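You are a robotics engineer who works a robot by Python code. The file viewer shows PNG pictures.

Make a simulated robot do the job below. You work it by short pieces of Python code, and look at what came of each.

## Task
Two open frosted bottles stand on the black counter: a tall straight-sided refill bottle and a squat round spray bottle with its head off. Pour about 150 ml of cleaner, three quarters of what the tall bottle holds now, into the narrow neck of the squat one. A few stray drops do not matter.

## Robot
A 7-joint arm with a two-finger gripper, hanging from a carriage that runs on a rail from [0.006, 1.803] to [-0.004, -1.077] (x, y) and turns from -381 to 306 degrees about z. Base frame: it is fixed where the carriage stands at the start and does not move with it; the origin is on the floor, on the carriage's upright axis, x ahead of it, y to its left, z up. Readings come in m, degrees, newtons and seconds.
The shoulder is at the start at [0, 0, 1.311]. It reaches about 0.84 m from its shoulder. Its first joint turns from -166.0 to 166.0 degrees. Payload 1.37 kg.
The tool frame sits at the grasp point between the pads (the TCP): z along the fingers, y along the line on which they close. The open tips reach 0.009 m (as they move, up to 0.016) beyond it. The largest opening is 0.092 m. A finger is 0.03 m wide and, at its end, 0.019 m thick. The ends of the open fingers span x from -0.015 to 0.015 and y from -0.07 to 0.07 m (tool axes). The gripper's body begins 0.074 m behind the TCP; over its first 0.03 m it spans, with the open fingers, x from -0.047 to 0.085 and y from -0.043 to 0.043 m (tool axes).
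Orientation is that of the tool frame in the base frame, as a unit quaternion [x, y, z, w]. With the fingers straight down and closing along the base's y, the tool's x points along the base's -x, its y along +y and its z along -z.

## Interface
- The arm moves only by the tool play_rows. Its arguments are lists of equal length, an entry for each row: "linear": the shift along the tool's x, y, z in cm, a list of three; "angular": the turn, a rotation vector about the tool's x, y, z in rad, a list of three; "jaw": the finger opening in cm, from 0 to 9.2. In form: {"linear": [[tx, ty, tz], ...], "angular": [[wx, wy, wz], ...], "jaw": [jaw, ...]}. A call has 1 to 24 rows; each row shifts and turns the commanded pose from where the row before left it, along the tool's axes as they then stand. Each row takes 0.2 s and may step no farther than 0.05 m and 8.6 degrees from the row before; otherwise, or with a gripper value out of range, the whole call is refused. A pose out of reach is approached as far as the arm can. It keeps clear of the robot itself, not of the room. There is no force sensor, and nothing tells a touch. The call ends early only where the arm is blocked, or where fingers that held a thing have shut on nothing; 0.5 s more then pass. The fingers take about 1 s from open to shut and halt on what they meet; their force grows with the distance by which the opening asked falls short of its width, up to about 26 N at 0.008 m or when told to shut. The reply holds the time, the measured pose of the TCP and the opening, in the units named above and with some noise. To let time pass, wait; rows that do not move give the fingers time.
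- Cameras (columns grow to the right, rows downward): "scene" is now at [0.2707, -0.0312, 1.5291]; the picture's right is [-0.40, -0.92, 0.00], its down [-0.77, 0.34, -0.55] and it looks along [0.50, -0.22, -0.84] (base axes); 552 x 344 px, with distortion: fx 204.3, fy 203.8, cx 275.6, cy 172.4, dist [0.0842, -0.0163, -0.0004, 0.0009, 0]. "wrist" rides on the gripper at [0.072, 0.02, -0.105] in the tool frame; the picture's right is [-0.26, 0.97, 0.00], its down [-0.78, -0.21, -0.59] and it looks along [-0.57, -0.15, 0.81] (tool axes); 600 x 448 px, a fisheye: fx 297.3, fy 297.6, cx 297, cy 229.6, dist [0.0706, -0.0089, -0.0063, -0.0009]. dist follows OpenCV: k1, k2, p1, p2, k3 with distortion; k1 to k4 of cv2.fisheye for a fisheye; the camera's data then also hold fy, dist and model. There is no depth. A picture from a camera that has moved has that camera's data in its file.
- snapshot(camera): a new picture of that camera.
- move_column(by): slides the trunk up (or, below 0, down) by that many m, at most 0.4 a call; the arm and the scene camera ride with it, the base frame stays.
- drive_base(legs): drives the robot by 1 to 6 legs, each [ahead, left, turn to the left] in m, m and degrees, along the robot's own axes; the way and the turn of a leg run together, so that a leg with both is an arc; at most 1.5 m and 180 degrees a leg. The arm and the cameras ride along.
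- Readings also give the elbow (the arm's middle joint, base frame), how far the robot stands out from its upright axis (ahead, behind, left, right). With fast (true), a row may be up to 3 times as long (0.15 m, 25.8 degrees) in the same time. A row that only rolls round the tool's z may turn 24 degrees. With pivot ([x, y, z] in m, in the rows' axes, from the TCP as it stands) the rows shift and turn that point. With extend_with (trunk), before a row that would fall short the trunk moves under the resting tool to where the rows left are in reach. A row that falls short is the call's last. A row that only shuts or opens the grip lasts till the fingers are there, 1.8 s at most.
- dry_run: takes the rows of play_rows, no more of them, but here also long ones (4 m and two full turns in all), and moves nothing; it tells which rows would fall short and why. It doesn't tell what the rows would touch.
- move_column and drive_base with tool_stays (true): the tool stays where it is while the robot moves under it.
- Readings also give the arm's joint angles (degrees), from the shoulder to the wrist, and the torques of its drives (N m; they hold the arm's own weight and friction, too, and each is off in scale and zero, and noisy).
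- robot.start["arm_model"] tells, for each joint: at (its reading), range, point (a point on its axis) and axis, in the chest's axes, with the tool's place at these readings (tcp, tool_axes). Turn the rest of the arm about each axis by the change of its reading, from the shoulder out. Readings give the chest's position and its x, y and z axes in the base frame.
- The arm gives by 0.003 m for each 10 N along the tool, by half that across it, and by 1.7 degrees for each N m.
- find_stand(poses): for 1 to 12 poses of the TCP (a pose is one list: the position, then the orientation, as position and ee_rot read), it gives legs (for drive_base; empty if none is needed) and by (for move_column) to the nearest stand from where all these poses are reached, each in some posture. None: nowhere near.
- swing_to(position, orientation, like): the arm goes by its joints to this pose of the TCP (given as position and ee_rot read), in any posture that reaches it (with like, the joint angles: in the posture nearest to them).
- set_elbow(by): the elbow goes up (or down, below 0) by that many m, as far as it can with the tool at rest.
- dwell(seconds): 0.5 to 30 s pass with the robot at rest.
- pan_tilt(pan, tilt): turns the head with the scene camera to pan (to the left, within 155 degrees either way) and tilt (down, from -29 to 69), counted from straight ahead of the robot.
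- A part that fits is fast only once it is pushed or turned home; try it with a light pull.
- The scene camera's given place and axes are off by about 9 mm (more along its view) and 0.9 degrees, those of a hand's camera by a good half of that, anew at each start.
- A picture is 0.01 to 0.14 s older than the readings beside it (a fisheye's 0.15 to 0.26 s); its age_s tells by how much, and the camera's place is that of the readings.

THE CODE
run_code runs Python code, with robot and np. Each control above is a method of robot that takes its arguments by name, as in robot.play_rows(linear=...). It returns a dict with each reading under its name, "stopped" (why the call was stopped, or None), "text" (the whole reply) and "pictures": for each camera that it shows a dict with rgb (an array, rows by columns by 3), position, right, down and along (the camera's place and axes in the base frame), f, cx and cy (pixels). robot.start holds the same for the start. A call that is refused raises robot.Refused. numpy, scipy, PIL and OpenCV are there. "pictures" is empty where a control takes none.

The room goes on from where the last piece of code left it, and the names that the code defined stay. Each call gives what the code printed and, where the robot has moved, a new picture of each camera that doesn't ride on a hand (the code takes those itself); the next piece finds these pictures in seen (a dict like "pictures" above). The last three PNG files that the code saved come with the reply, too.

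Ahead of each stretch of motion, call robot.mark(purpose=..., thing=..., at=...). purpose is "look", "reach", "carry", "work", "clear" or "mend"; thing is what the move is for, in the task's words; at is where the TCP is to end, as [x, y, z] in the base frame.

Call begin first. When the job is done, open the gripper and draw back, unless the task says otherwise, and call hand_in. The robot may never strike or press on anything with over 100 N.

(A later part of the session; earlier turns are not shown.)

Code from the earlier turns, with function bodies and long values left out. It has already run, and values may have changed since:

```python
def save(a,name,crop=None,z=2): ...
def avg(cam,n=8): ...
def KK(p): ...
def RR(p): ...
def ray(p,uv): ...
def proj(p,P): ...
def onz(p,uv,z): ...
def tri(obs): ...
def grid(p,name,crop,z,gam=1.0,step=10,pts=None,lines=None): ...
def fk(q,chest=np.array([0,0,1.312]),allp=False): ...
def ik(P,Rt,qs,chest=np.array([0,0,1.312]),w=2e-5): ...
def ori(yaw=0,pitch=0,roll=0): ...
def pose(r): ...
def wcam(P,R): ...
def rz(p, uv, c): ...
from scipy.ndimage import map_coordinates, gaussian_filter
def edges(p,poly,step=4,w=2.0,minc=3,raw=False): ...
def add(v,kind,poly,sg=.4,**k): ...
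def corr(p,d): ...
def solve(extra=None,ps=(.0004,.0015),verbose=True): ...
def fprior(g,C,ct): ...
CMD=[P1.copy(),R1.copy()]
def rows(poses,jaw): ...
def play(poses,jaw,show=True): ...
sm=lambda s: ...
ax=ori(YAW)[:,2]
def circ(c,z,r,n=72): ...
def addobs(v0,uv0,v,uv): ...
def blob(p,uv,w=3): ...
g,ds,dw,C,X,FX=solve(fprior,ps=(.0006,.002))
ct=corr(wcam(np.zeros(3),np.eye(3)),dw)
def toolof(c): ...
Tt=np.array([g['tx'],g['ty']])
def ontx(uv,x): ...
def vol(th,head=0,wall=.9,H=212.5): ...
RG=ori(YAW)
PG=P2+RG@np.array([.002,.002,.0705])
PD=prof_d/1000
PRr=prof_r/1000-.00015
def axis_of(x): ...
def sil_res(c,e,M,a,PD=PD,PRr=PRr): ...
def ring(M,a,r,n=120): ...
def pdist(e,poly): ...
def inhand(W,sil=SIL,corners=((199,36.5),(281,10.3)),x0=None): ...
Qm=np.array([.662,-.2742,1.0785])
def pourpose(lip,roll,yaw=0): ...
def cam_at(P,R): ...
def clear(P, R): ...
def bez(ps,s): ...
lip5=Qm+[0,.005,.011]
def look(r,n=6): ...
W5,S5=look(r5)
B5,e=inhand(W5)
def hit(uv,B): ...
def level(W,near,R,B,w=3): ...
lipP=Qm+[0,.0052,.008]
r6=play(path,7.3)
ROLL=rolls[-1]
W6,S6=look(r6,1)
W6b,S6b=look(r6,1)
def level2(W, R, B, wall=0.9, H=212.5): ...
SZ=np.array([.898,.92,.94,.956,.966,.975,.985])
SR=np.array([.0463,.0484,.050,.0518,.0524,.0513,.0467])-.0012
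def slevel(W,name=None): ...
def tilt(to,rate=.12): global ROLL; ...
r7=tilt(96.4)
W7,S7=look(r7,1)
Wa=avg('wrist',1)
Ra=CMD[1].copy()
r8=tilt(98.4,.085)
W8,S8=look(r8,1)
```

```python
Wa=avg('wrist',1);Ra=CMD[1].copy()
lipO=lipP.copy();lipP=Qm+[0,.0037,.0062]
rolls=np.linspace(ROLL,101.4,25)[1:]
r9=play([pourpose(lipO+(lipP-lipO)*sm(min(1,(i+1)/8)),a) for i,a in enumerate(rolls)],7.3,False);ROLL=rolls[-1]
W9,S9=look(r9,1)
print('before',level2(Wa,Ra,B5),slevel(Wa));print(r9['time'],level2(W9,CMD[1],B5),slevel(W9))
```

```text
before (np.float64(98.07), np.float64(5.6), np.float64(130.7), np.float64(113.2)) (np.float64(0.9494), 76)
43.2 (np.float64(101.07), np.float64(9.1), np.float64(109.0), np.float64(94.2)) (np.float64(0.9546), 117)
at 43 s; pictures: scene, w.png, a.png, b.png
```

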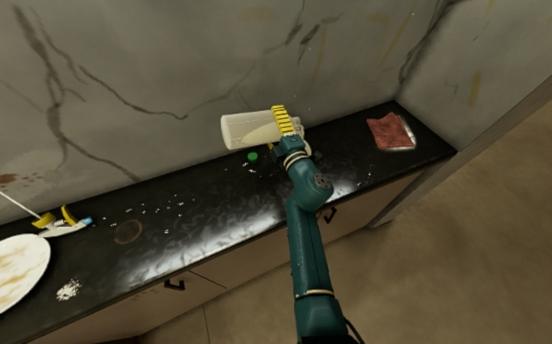

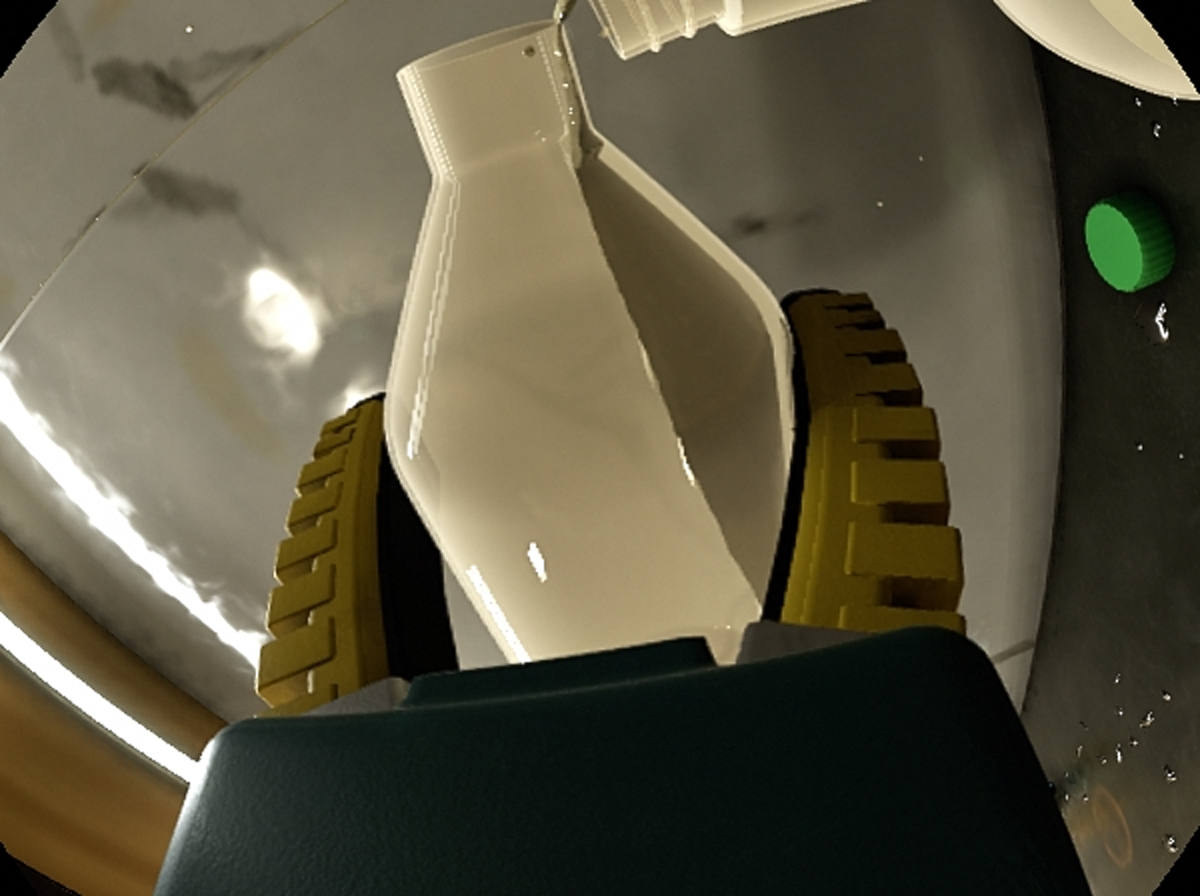

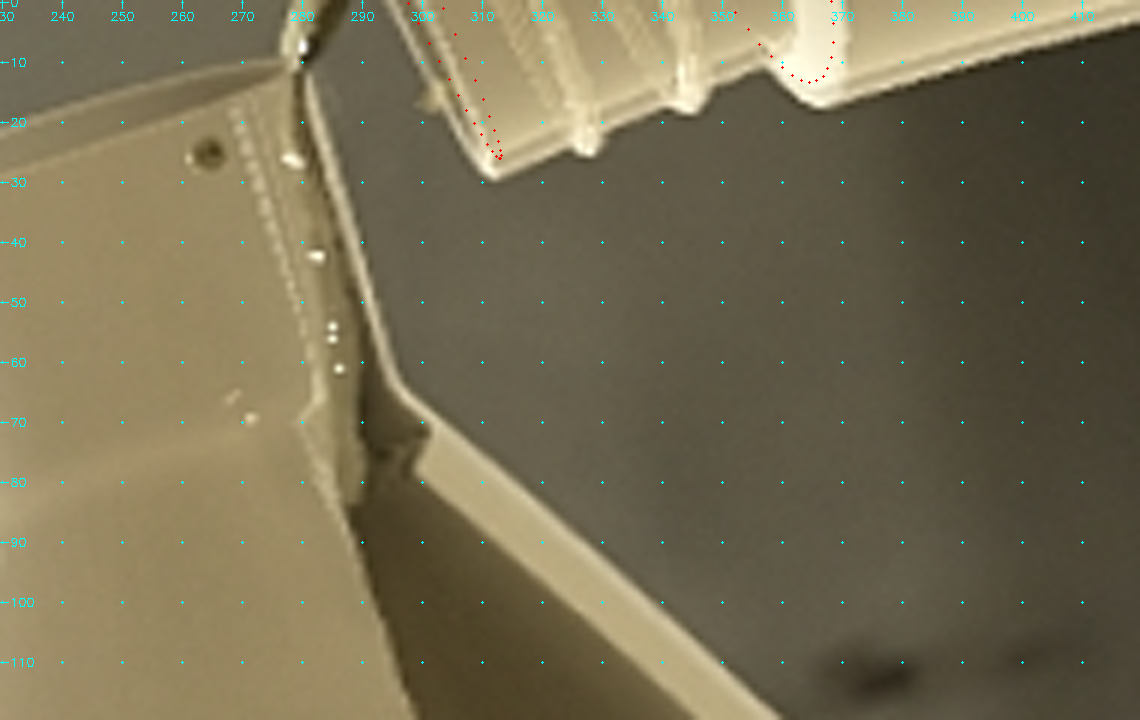

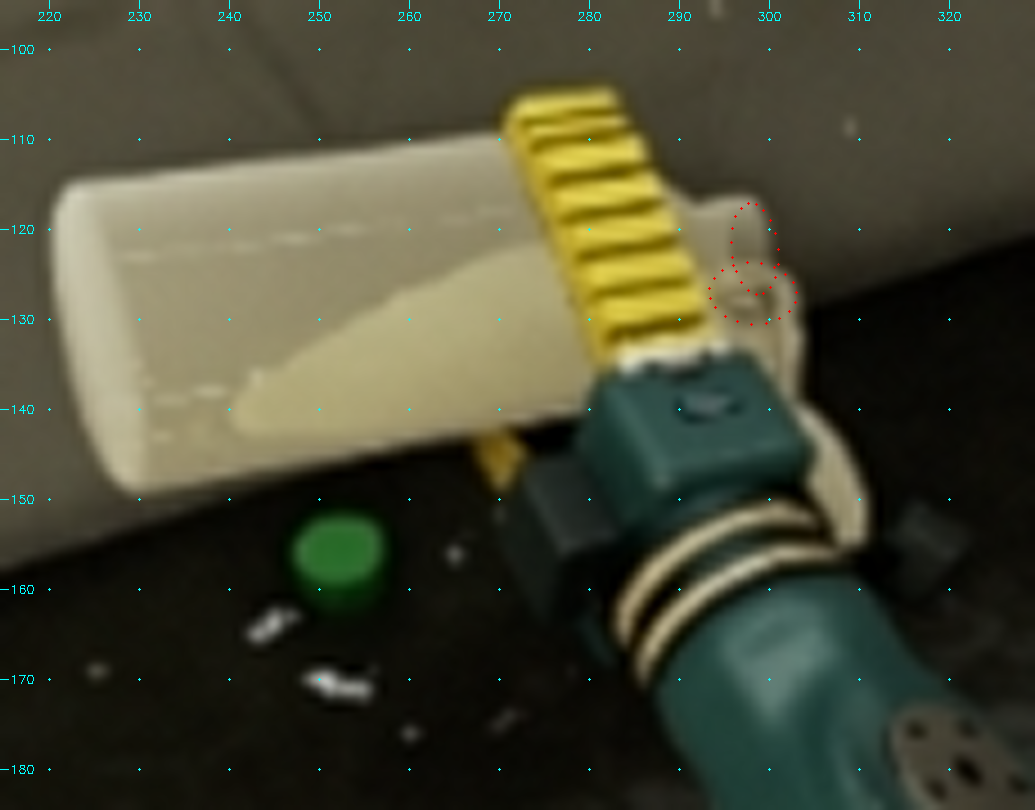

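```python
Wa=avg('wrist',1);Ra=CMD[1].copy()
r10=tilt(104.6,.16)
W10,S10=look(r10,1)
print('before',level2(Wa,Ra,B5),slevel(Wa));print(level2(W10,CMD[1],B5),slevel(W10))
for th in (104.3,104.7,105,105.5):
    h=18.7*np.sin(np.radians(th-90))+3;print(th,vol(th,h)/208,vol(th,h-1.3,2.2,211)/186)
```

```text
51.3 [20.9, 11.0, 66.8, 1.2, -63.5, 23.5, -14.1] [0.8    2.8819 0.6232]
before (np.float64(101.07), np.float64(6.7), np.float64(85.9), np.float64(73.1)) (np.float64(0.9552), 121)
code29:20: RuntimeWarning: Mean of empty slice
  out=np.array(out);dd=np.nan_to_num(np.nanmean(out[8:]-out[:-8],1));z=zs[4+(-dd).argmax()]
(np.float64(104.27), np.float64(9.6), np.float64(71.2), np.float64(60.4)) (np.float64(0.9328), -49)
104.3 0.2725244494272605 0.254024764956939
104.7 0.26004141979365786 0.2417016733232127
105 0.251140411161155 0.232917656310996
105.5 0.23711657417236376 0.21908377137512128
at 52 s; pictures: scene, w.png, a.png, b.png
```

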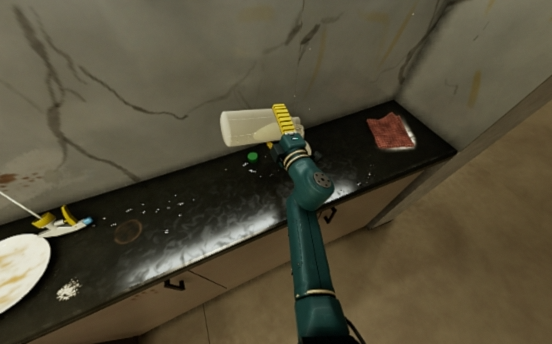

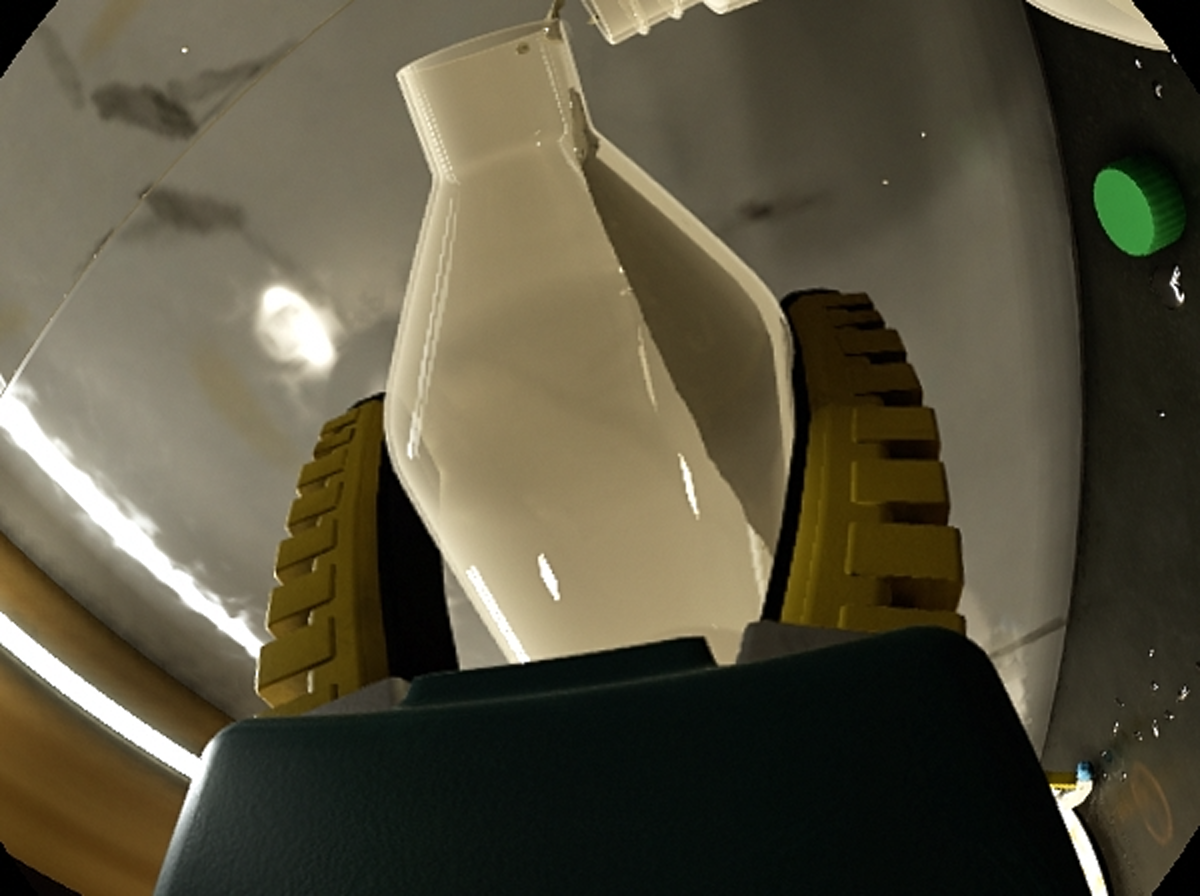

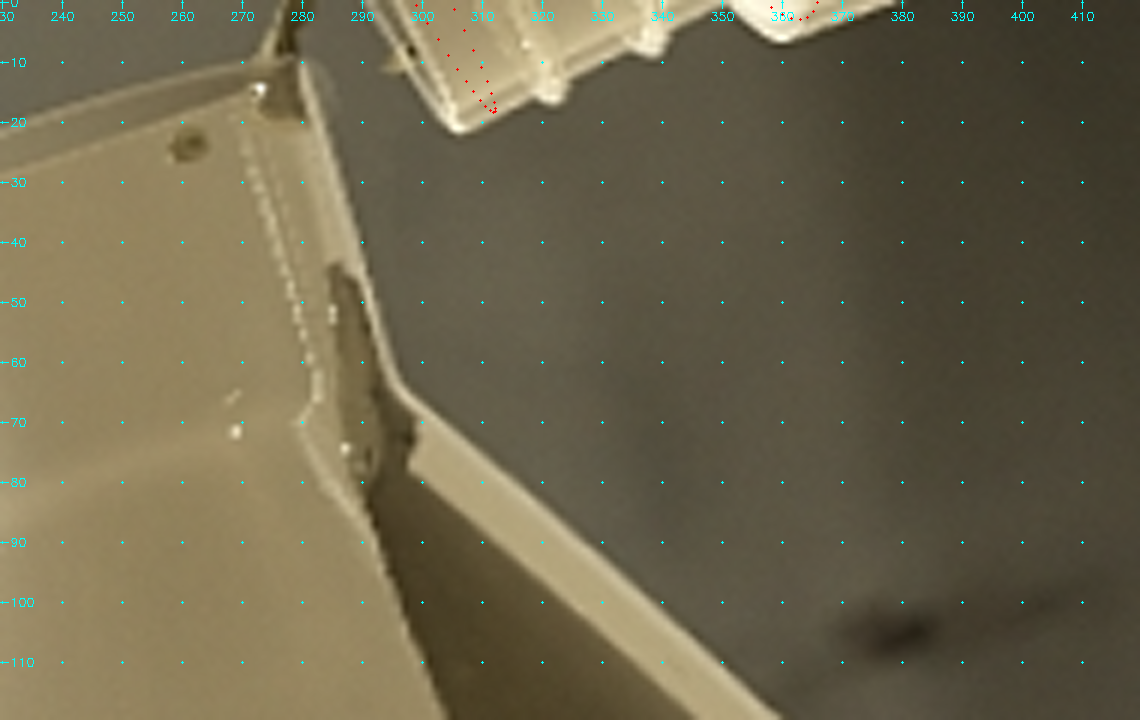

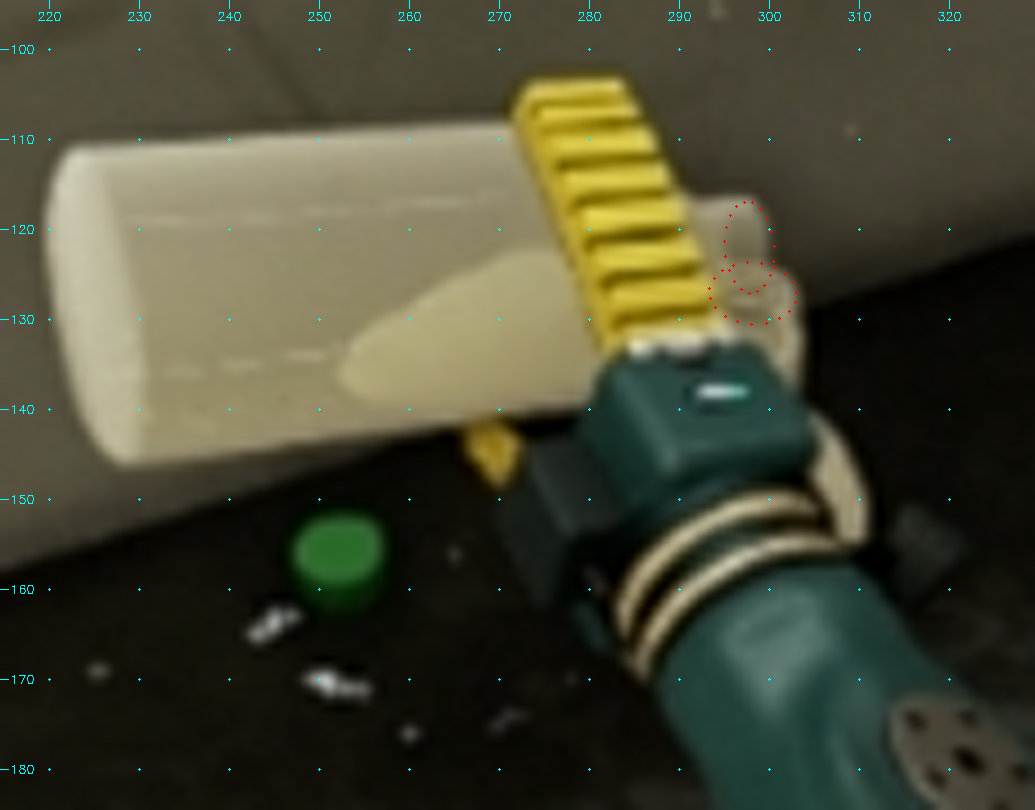

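```python
W11,S11=look(r10,1)
print(level2(W11,CMD[1],B5),slevel(W11,'a.png'))
```

```text
(np.float64(104.27), np.float64(7.0), np.float64(52.8), np.float64(43.8)) (np.float64(0.9696), 239)
at 55 s; pictures: w.png, b.png, a.png
```

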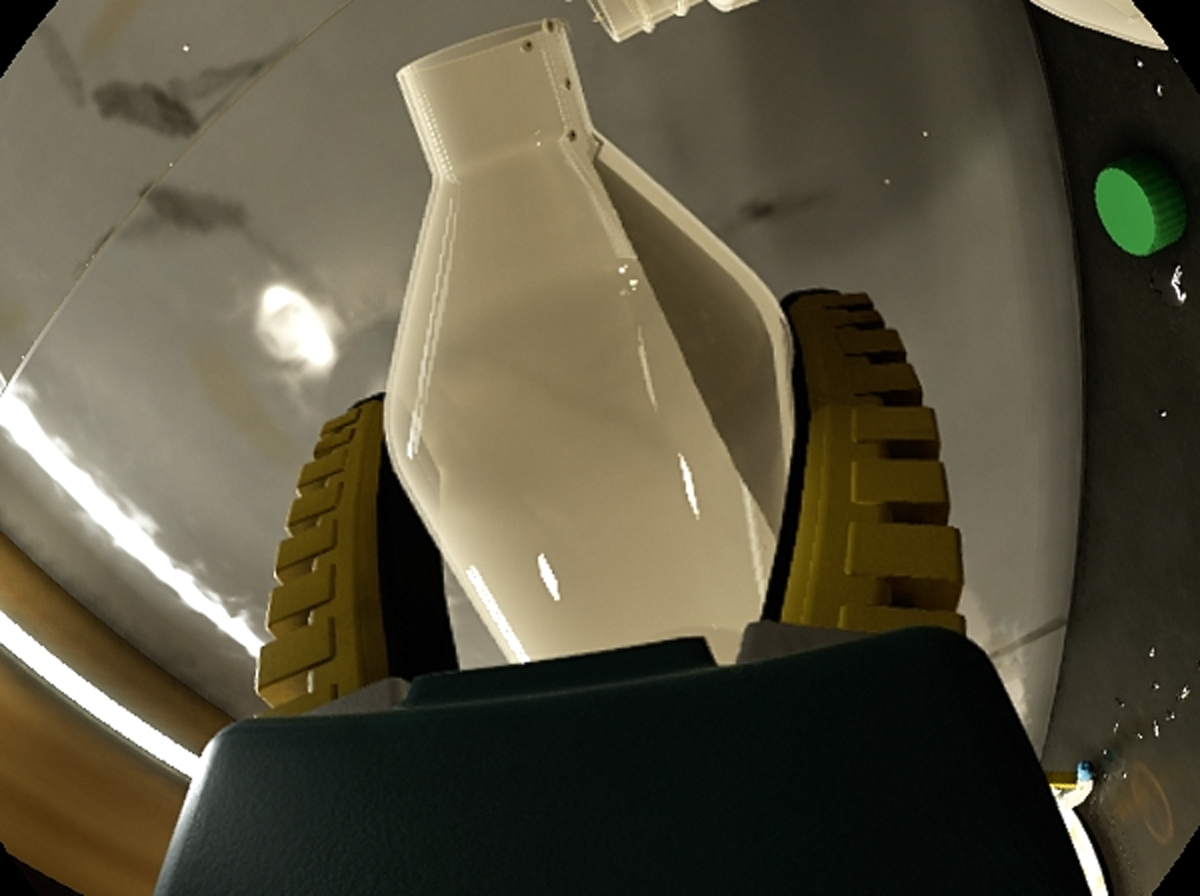

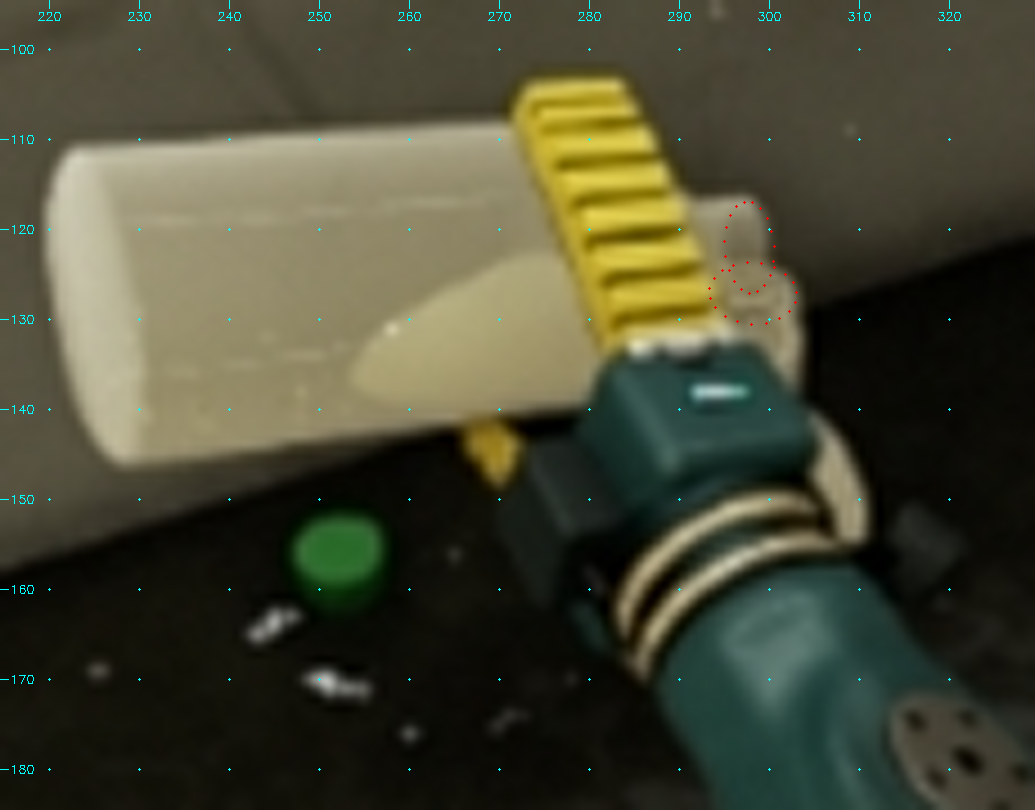

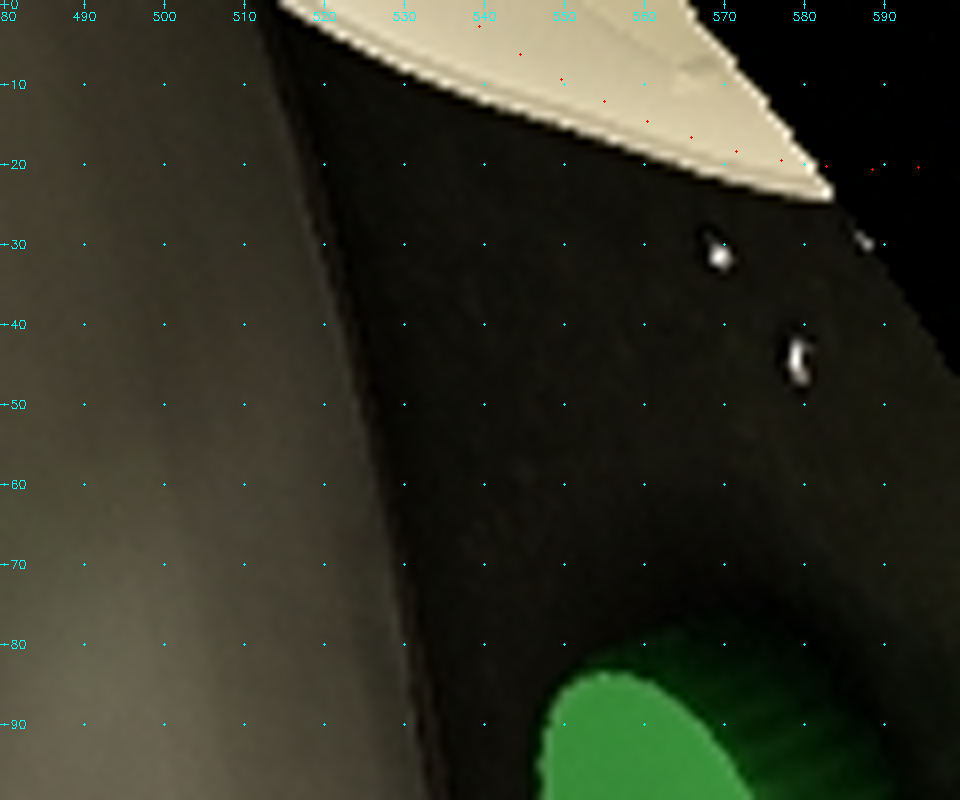

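```python
path=[pourpose(lipP+(lip5-lipP)*s,ROLL+(86-ROLL)*s) for s in sm(np.linspace(0,1,10)[1:])]
r12=play(path,7.3,False);ROLL=86
W12,S12=look(r12,4)
print(level2(W12,CMD[1],B5),slevel(W12,'a.png'));B12,e=inhand(W12)
```

```text
(np.float64(85.67), np.float64(-8.2), np.float64(295.8), np.float64(269.1)) (np.float64(0.9594), 155)
inhand [ 0.0775  0.0005  0.0004 -0.0058  0.0151] 0.3401289838739057 74
at 60 s; pictures: scene, w.png, b.png, a.png
```

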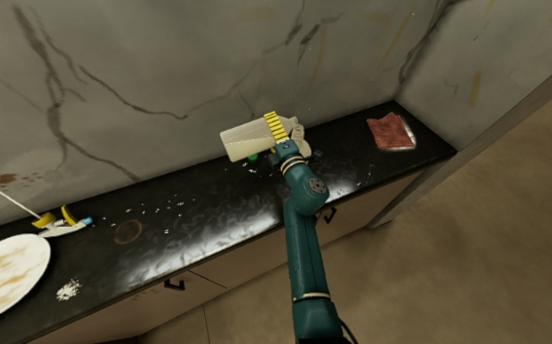

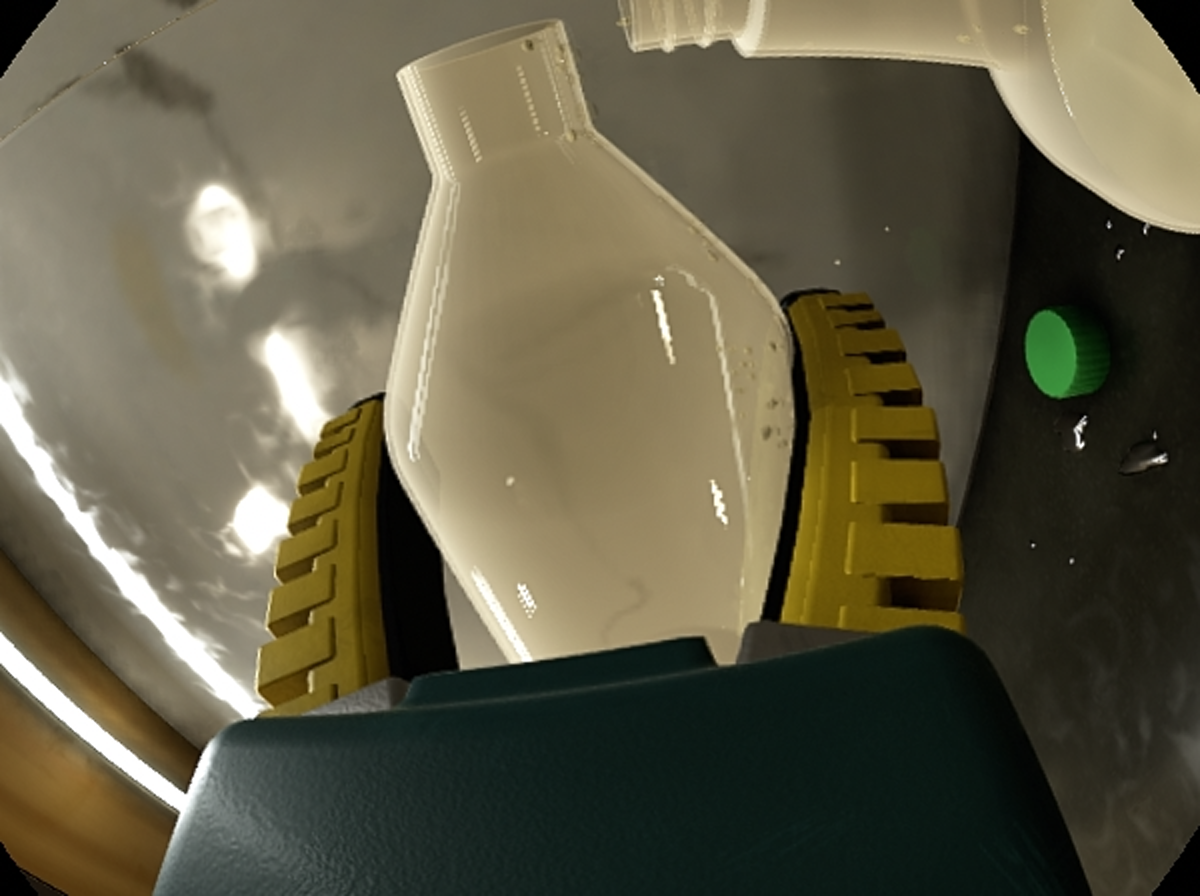

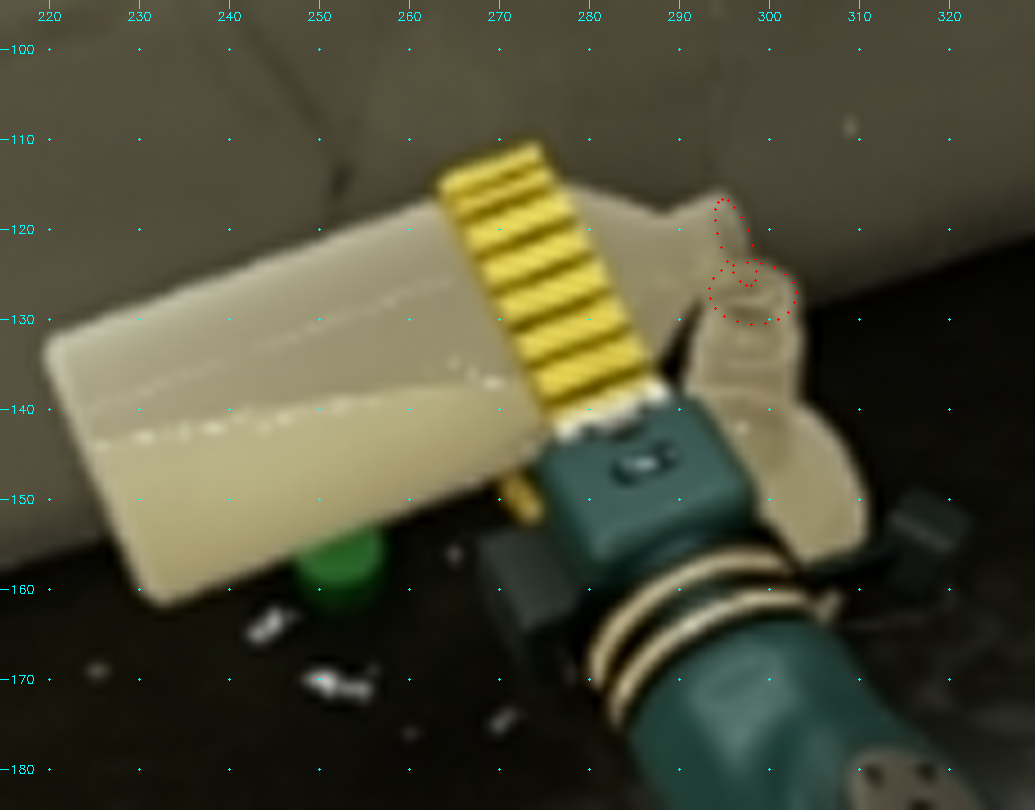

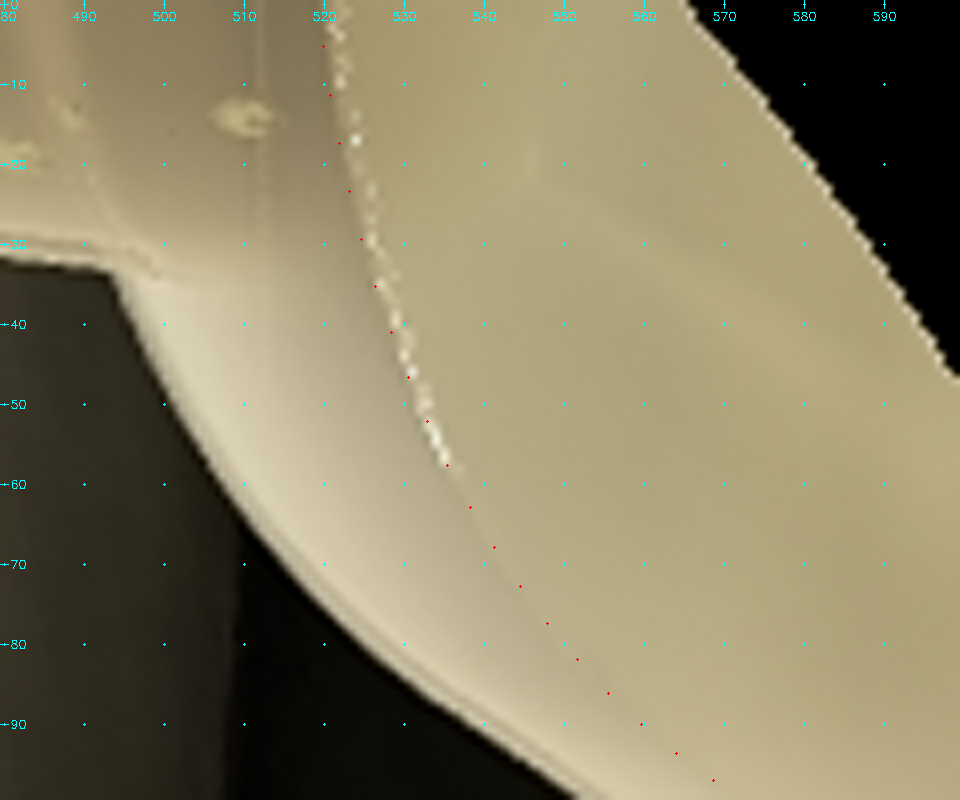

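```python
Ps=CMD[0].copy();PE=PG-[0,0,.0006]
path=[]
for s in sm(np.linspace(0,1,25)[1:]):
    path.append((bez([Ps,Ps+[0,.025,.02],[.68,-.06,1.10],PG+[0,0,.045],PG+[0,0,.015],PE],s),ori(*bez([(0,0,86),(0,0,62),(9,0,8),(15,0,0),(15,0,0),(15,0,0)],s))))
cl=[clear(*p) for p in path];print(cl)
rw=rows(path,7.3);print(np.degrees(np.linalg.norm(rw['angular'],axis=1)).max())
d=robot.dry_run(**rw)['text'];print(d)
if 'every row' in d and min(c[0] for c in cl)>.008 and min(c[1] for c in cl[:-3])>.002:
    robot.mark(purpose='carry',thing='tall refill bottle',at=PE.tolist())
    r13=play(path,7.3)
    W13=avg('wrist',4);S13=avg('scene',6);save(W13['rgb'],'w.png');grid(S13,'a.png',(185,115,330,215),8)
```

```text
[(0.0108, 0.1301, 0.103), (0.0145, 0.1312, 0.103), (0.0207, 0.1327, 0.102), (0.0295, 0.1285, 0.102), (0.0414, 0.1175, 0.101), (0.0529, 0.1044, 0.099), (0.0603, 0.0905, 0.097), (0.0695, 0.0773, 0.094), (0.0797, 0.0659, 0.091), (0.092, 0.0569, 0.088), (0.105, 0.0499, 0.086), (0.1171, 0.0445, 0.083), (0.1238, 0.0398, 0.082), (0.1288, 0.0351, 0.08), (0.1319, 0.0301, 0.079), (0.1333, 0.0249, 0.078), (0.1333, 0.0196, 0.077), (0.1325, 0.0144, 0.077), (0.1311, 0.0099, 0.077), (0.1298, 0.0061, 0.077), (0.1286, 0.0032, 0.077), (0.1278, 0.0012, 0.077), (0.1273, 0.0, 0.077), (0.1271, -0.0004, 0.077)]
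8.873667814295642
every row is in reach
Traceback (most recent call last):
  File "code36", line 11, in <module>
    r13=play(path,7.3)
  File "code17", line 10, in play
    r=robot.play_rows(**rows(poses,jaw));CMD[:]=[np.array(poses[-1][0]),np.array(poses[-1][1])]
Refused: row 8 steps farther than a row can; nothing moved
at 60 s; pictures: scene
```

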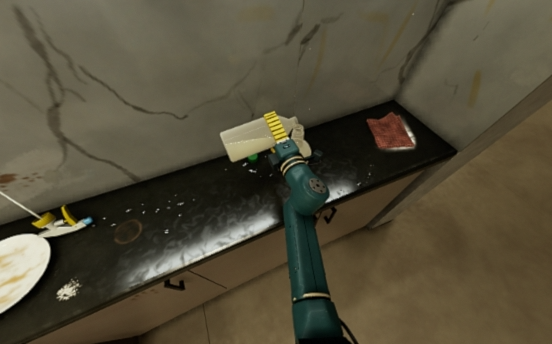

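```python
path=[]
for s in sm(np.linspace(0,1,25)[1:]):
    path.append((bez([Ps,Ps+[0,.025,.02],[.68,-.06,1.10],PG+[0,0,.045],PG+[0,0,.015],PE],s),ori(*bez([(0,0,86),(0,0,64),(8,0,22),(15,0,0),(15,0,0),(15,0,0)],s))))
cl=[clear(*p) for p in path]
rw=rows(path,7.3);print(np.degrees(np.linalg.norm(rw['angular'],axis=1)).max())
d=robot.dry_run(**rw)['text'];print(d)
if 'every row' in d and min(c[0] for c in cl)>.008 and min(c[1] for c in cl[:-3])>.002:
    robot.mark(purpose='carry',thing='tall refill bottle',at=PE.tolist())
    r13=play(path,7.3)
    W13=avg('wrist',4);S13=avg('scene',6);save(W13['rgb'],'w.png');grid(S13,'a.png',(185,115,330,215),8);B13,e=inhand(W13)
```

```text
8.31108909591961
every row is in reach
time: 65.2
position: [0.6864, -0.0294, 1.0382]
ee_rot: [0.702, 0.094, 0.7, -0.091]
width: 0.0828
joint angles: [7.7, 21.4, 21.0, 38.0, -68.3, 24.5, -113.8]
joint torques: [-0.08, 17.79, 14.62, 7.7, 0.14, 0.57, -0.06]
elbow: [0.1863, -0.0245, 1.0669]
joints allow a turn about the tool's z of: [310.0, -60.0]
trunk travel left (down, up): [-0.347, 0.313]
robot x, y, heading: [-0.0024, -0.0042, -0.2]
stands out: [0.713, 0.094, 0.1, 0.138]
chest position: [-0.0005, -0.0014, 1.304]
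chest axes: [[1.0, 0.0, 0.0], [0.0, 1.0, 0.0], [0.0, 0.0, 1.0]]
head pan, tilt: [-23.8, 56.8]
err mm [0.229  0.8965 0.8   ] deg [-0.2622  0.1289  0.034 ]
inhand [ 0.0775  0.0005  0.0003 -0.0051  0.0119] 0.3337699484622574 74
at 65 s; pictures: scene, w.png, a.png
```

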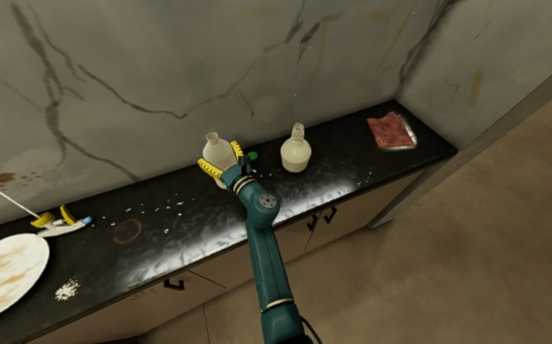

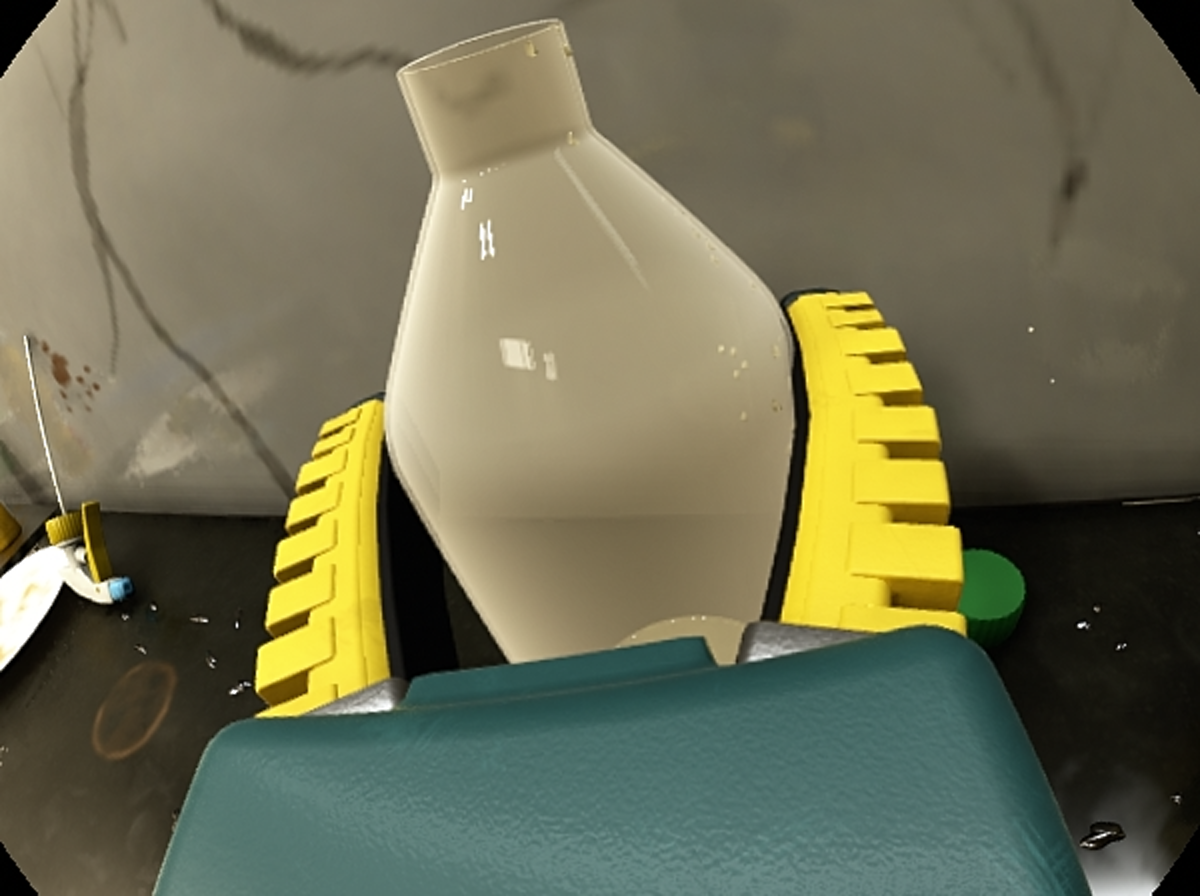

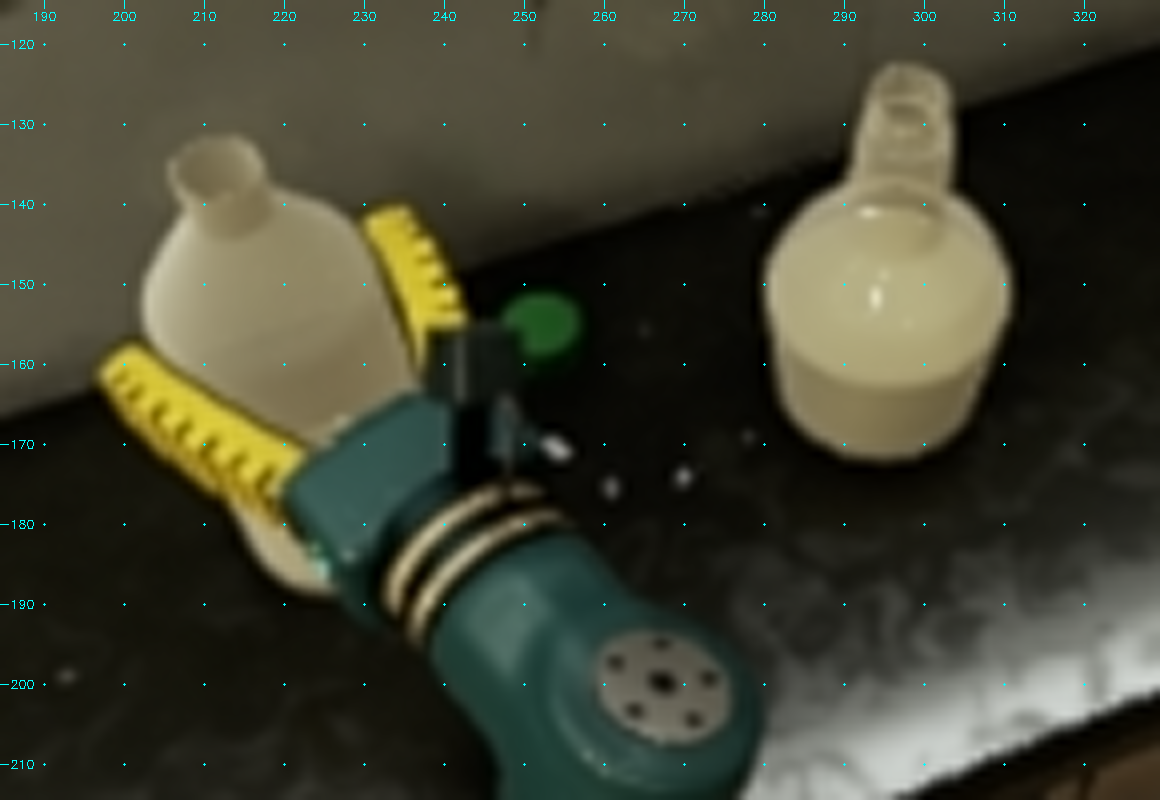

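```python
PF=np.array([.48,-.105,1.055])
path=[(PE,RG)]*3
for s in sm(np.linspace(0,1,12)[1:]):
    path.append((bez([PE,PE-.08*ax,PE-.15*ax,PF],s),ori(*bez([(15,0,0),(15,0,0),(15,0,0),(8,6,0)],s))))
jw=[8.2,9.2]+[9.2]*(len(path)-2)
d=robot.dry_run(**rows(path,jw))['text'];print(d)
if 'every row' in d:
    robot.mark(purpose='clear',thing='tall refill bottle',at=PF.tolist())
    r14=play(path,jw)
    W14=avg('wrist',6);S14=avg('scene',6);save(W14['rgb'],'w.png');grid(S14,'a.png',(185,110,345,210),7,.7)
    c=corr(W14,dw)
    grid(W14,'b.png',(210,90,560,250),4,pts=np.vstack([proj(c,circ(Tt,g['tl']-.0272,g['lr'],40)),proj(c,circ(Qm,.9594,.0508,40))]))
```

```text
every row is in reach
time: 68.7
position: [0.4813, -0.1022, 1.0566]
ee_rot: [0.742, 0.051, 0.666, -0.048]
width: 0.0922
joint angles: [29.8, -34.1, 55.7, 71.1, -103.4, 38.7, -77.7]
joint torques: [0.32, 6.01, 13.06, 7.51, 0.85, -0.37, 0.03]
elbow: [0.003, 0.0004, 1.0423]
joints allow a turn about the tool's z of: [270.0, -100.0]
trunk travel left (down, up): [-0.347, 0.313]
robot x, y, heading: [-0.0024, -0.0042, -0.2]
stands out: [0.502, 0.159, 0.119, 0.196]
chest position: [-0.0005, -0.0014, 1.304]
chest axes: [[1.0, 0.0, 0.0], [0.0, 1.0, 0.0], [0.0, 0.0, 1.0]]
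head pan, tilt: [-23.8, 56.8]
err mm [1.3 2.8 1.6] deg [0.1643 0.1908 0.0341]
at 69 s; pictures: scene, w.png, a.png, b.png
```

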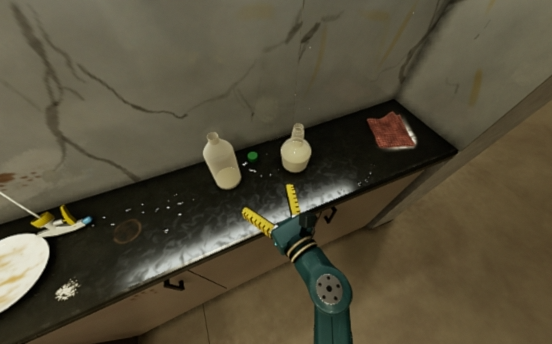

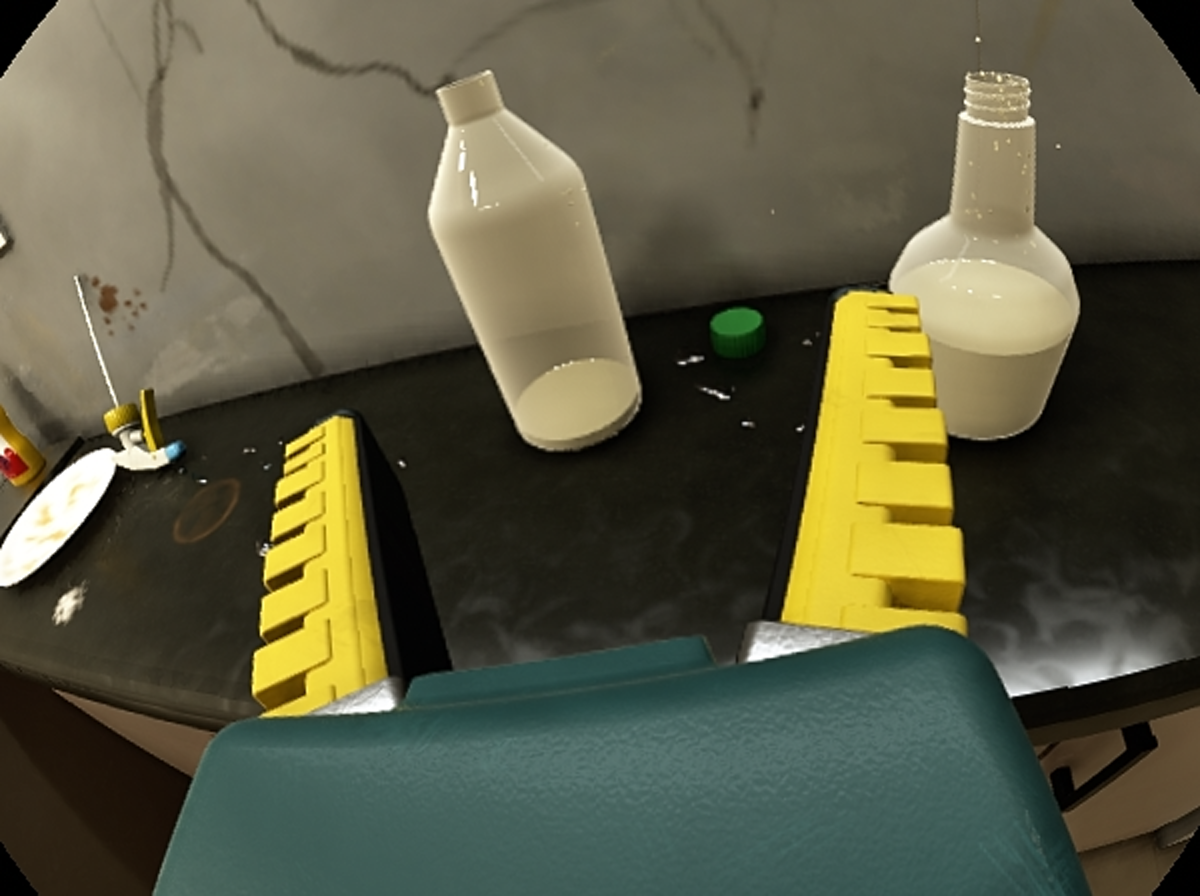

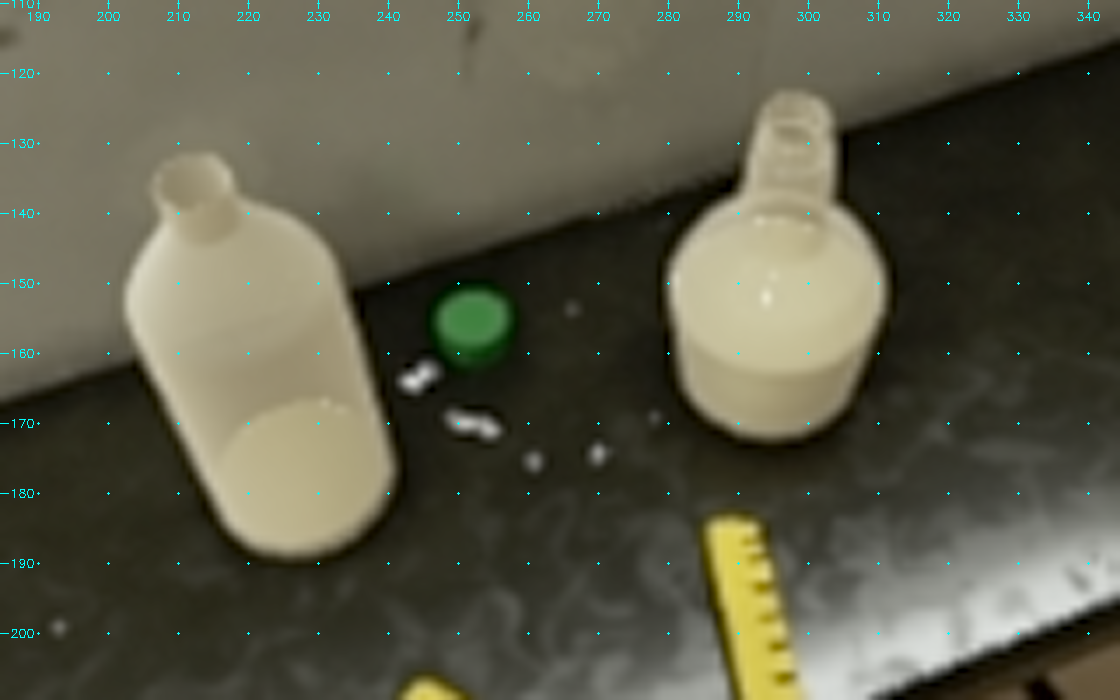

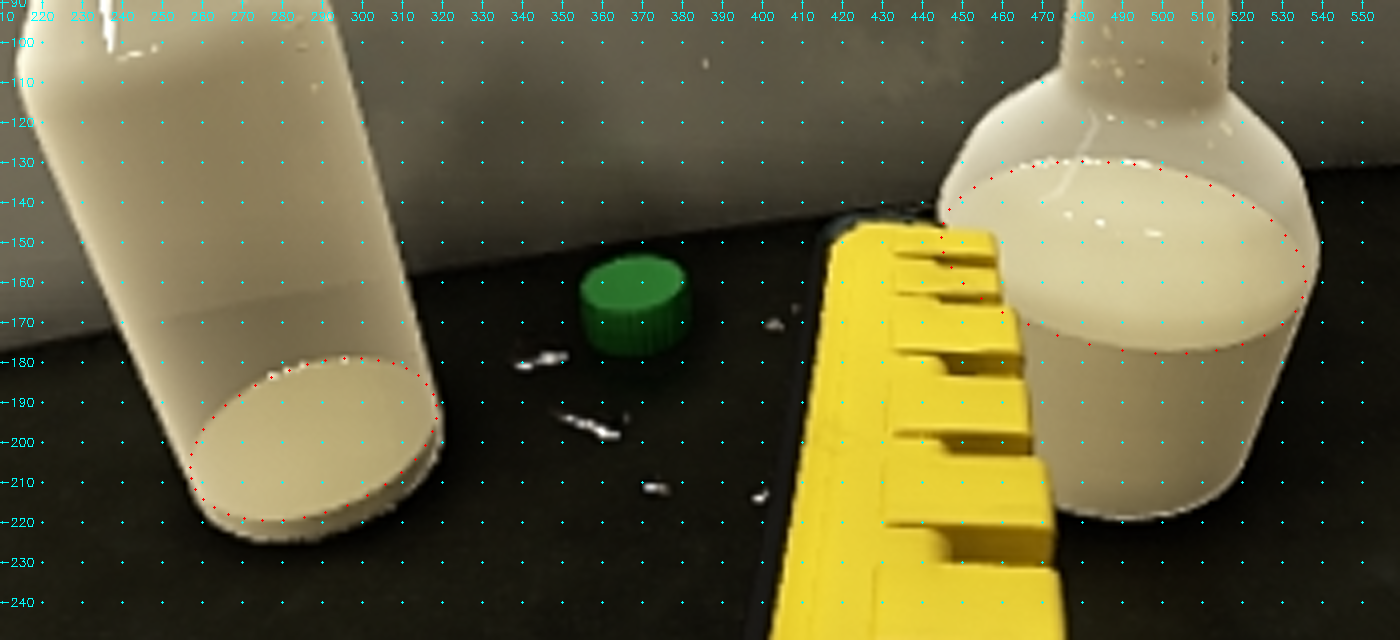

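Request:
hand_in()

```text
Handed in.
```

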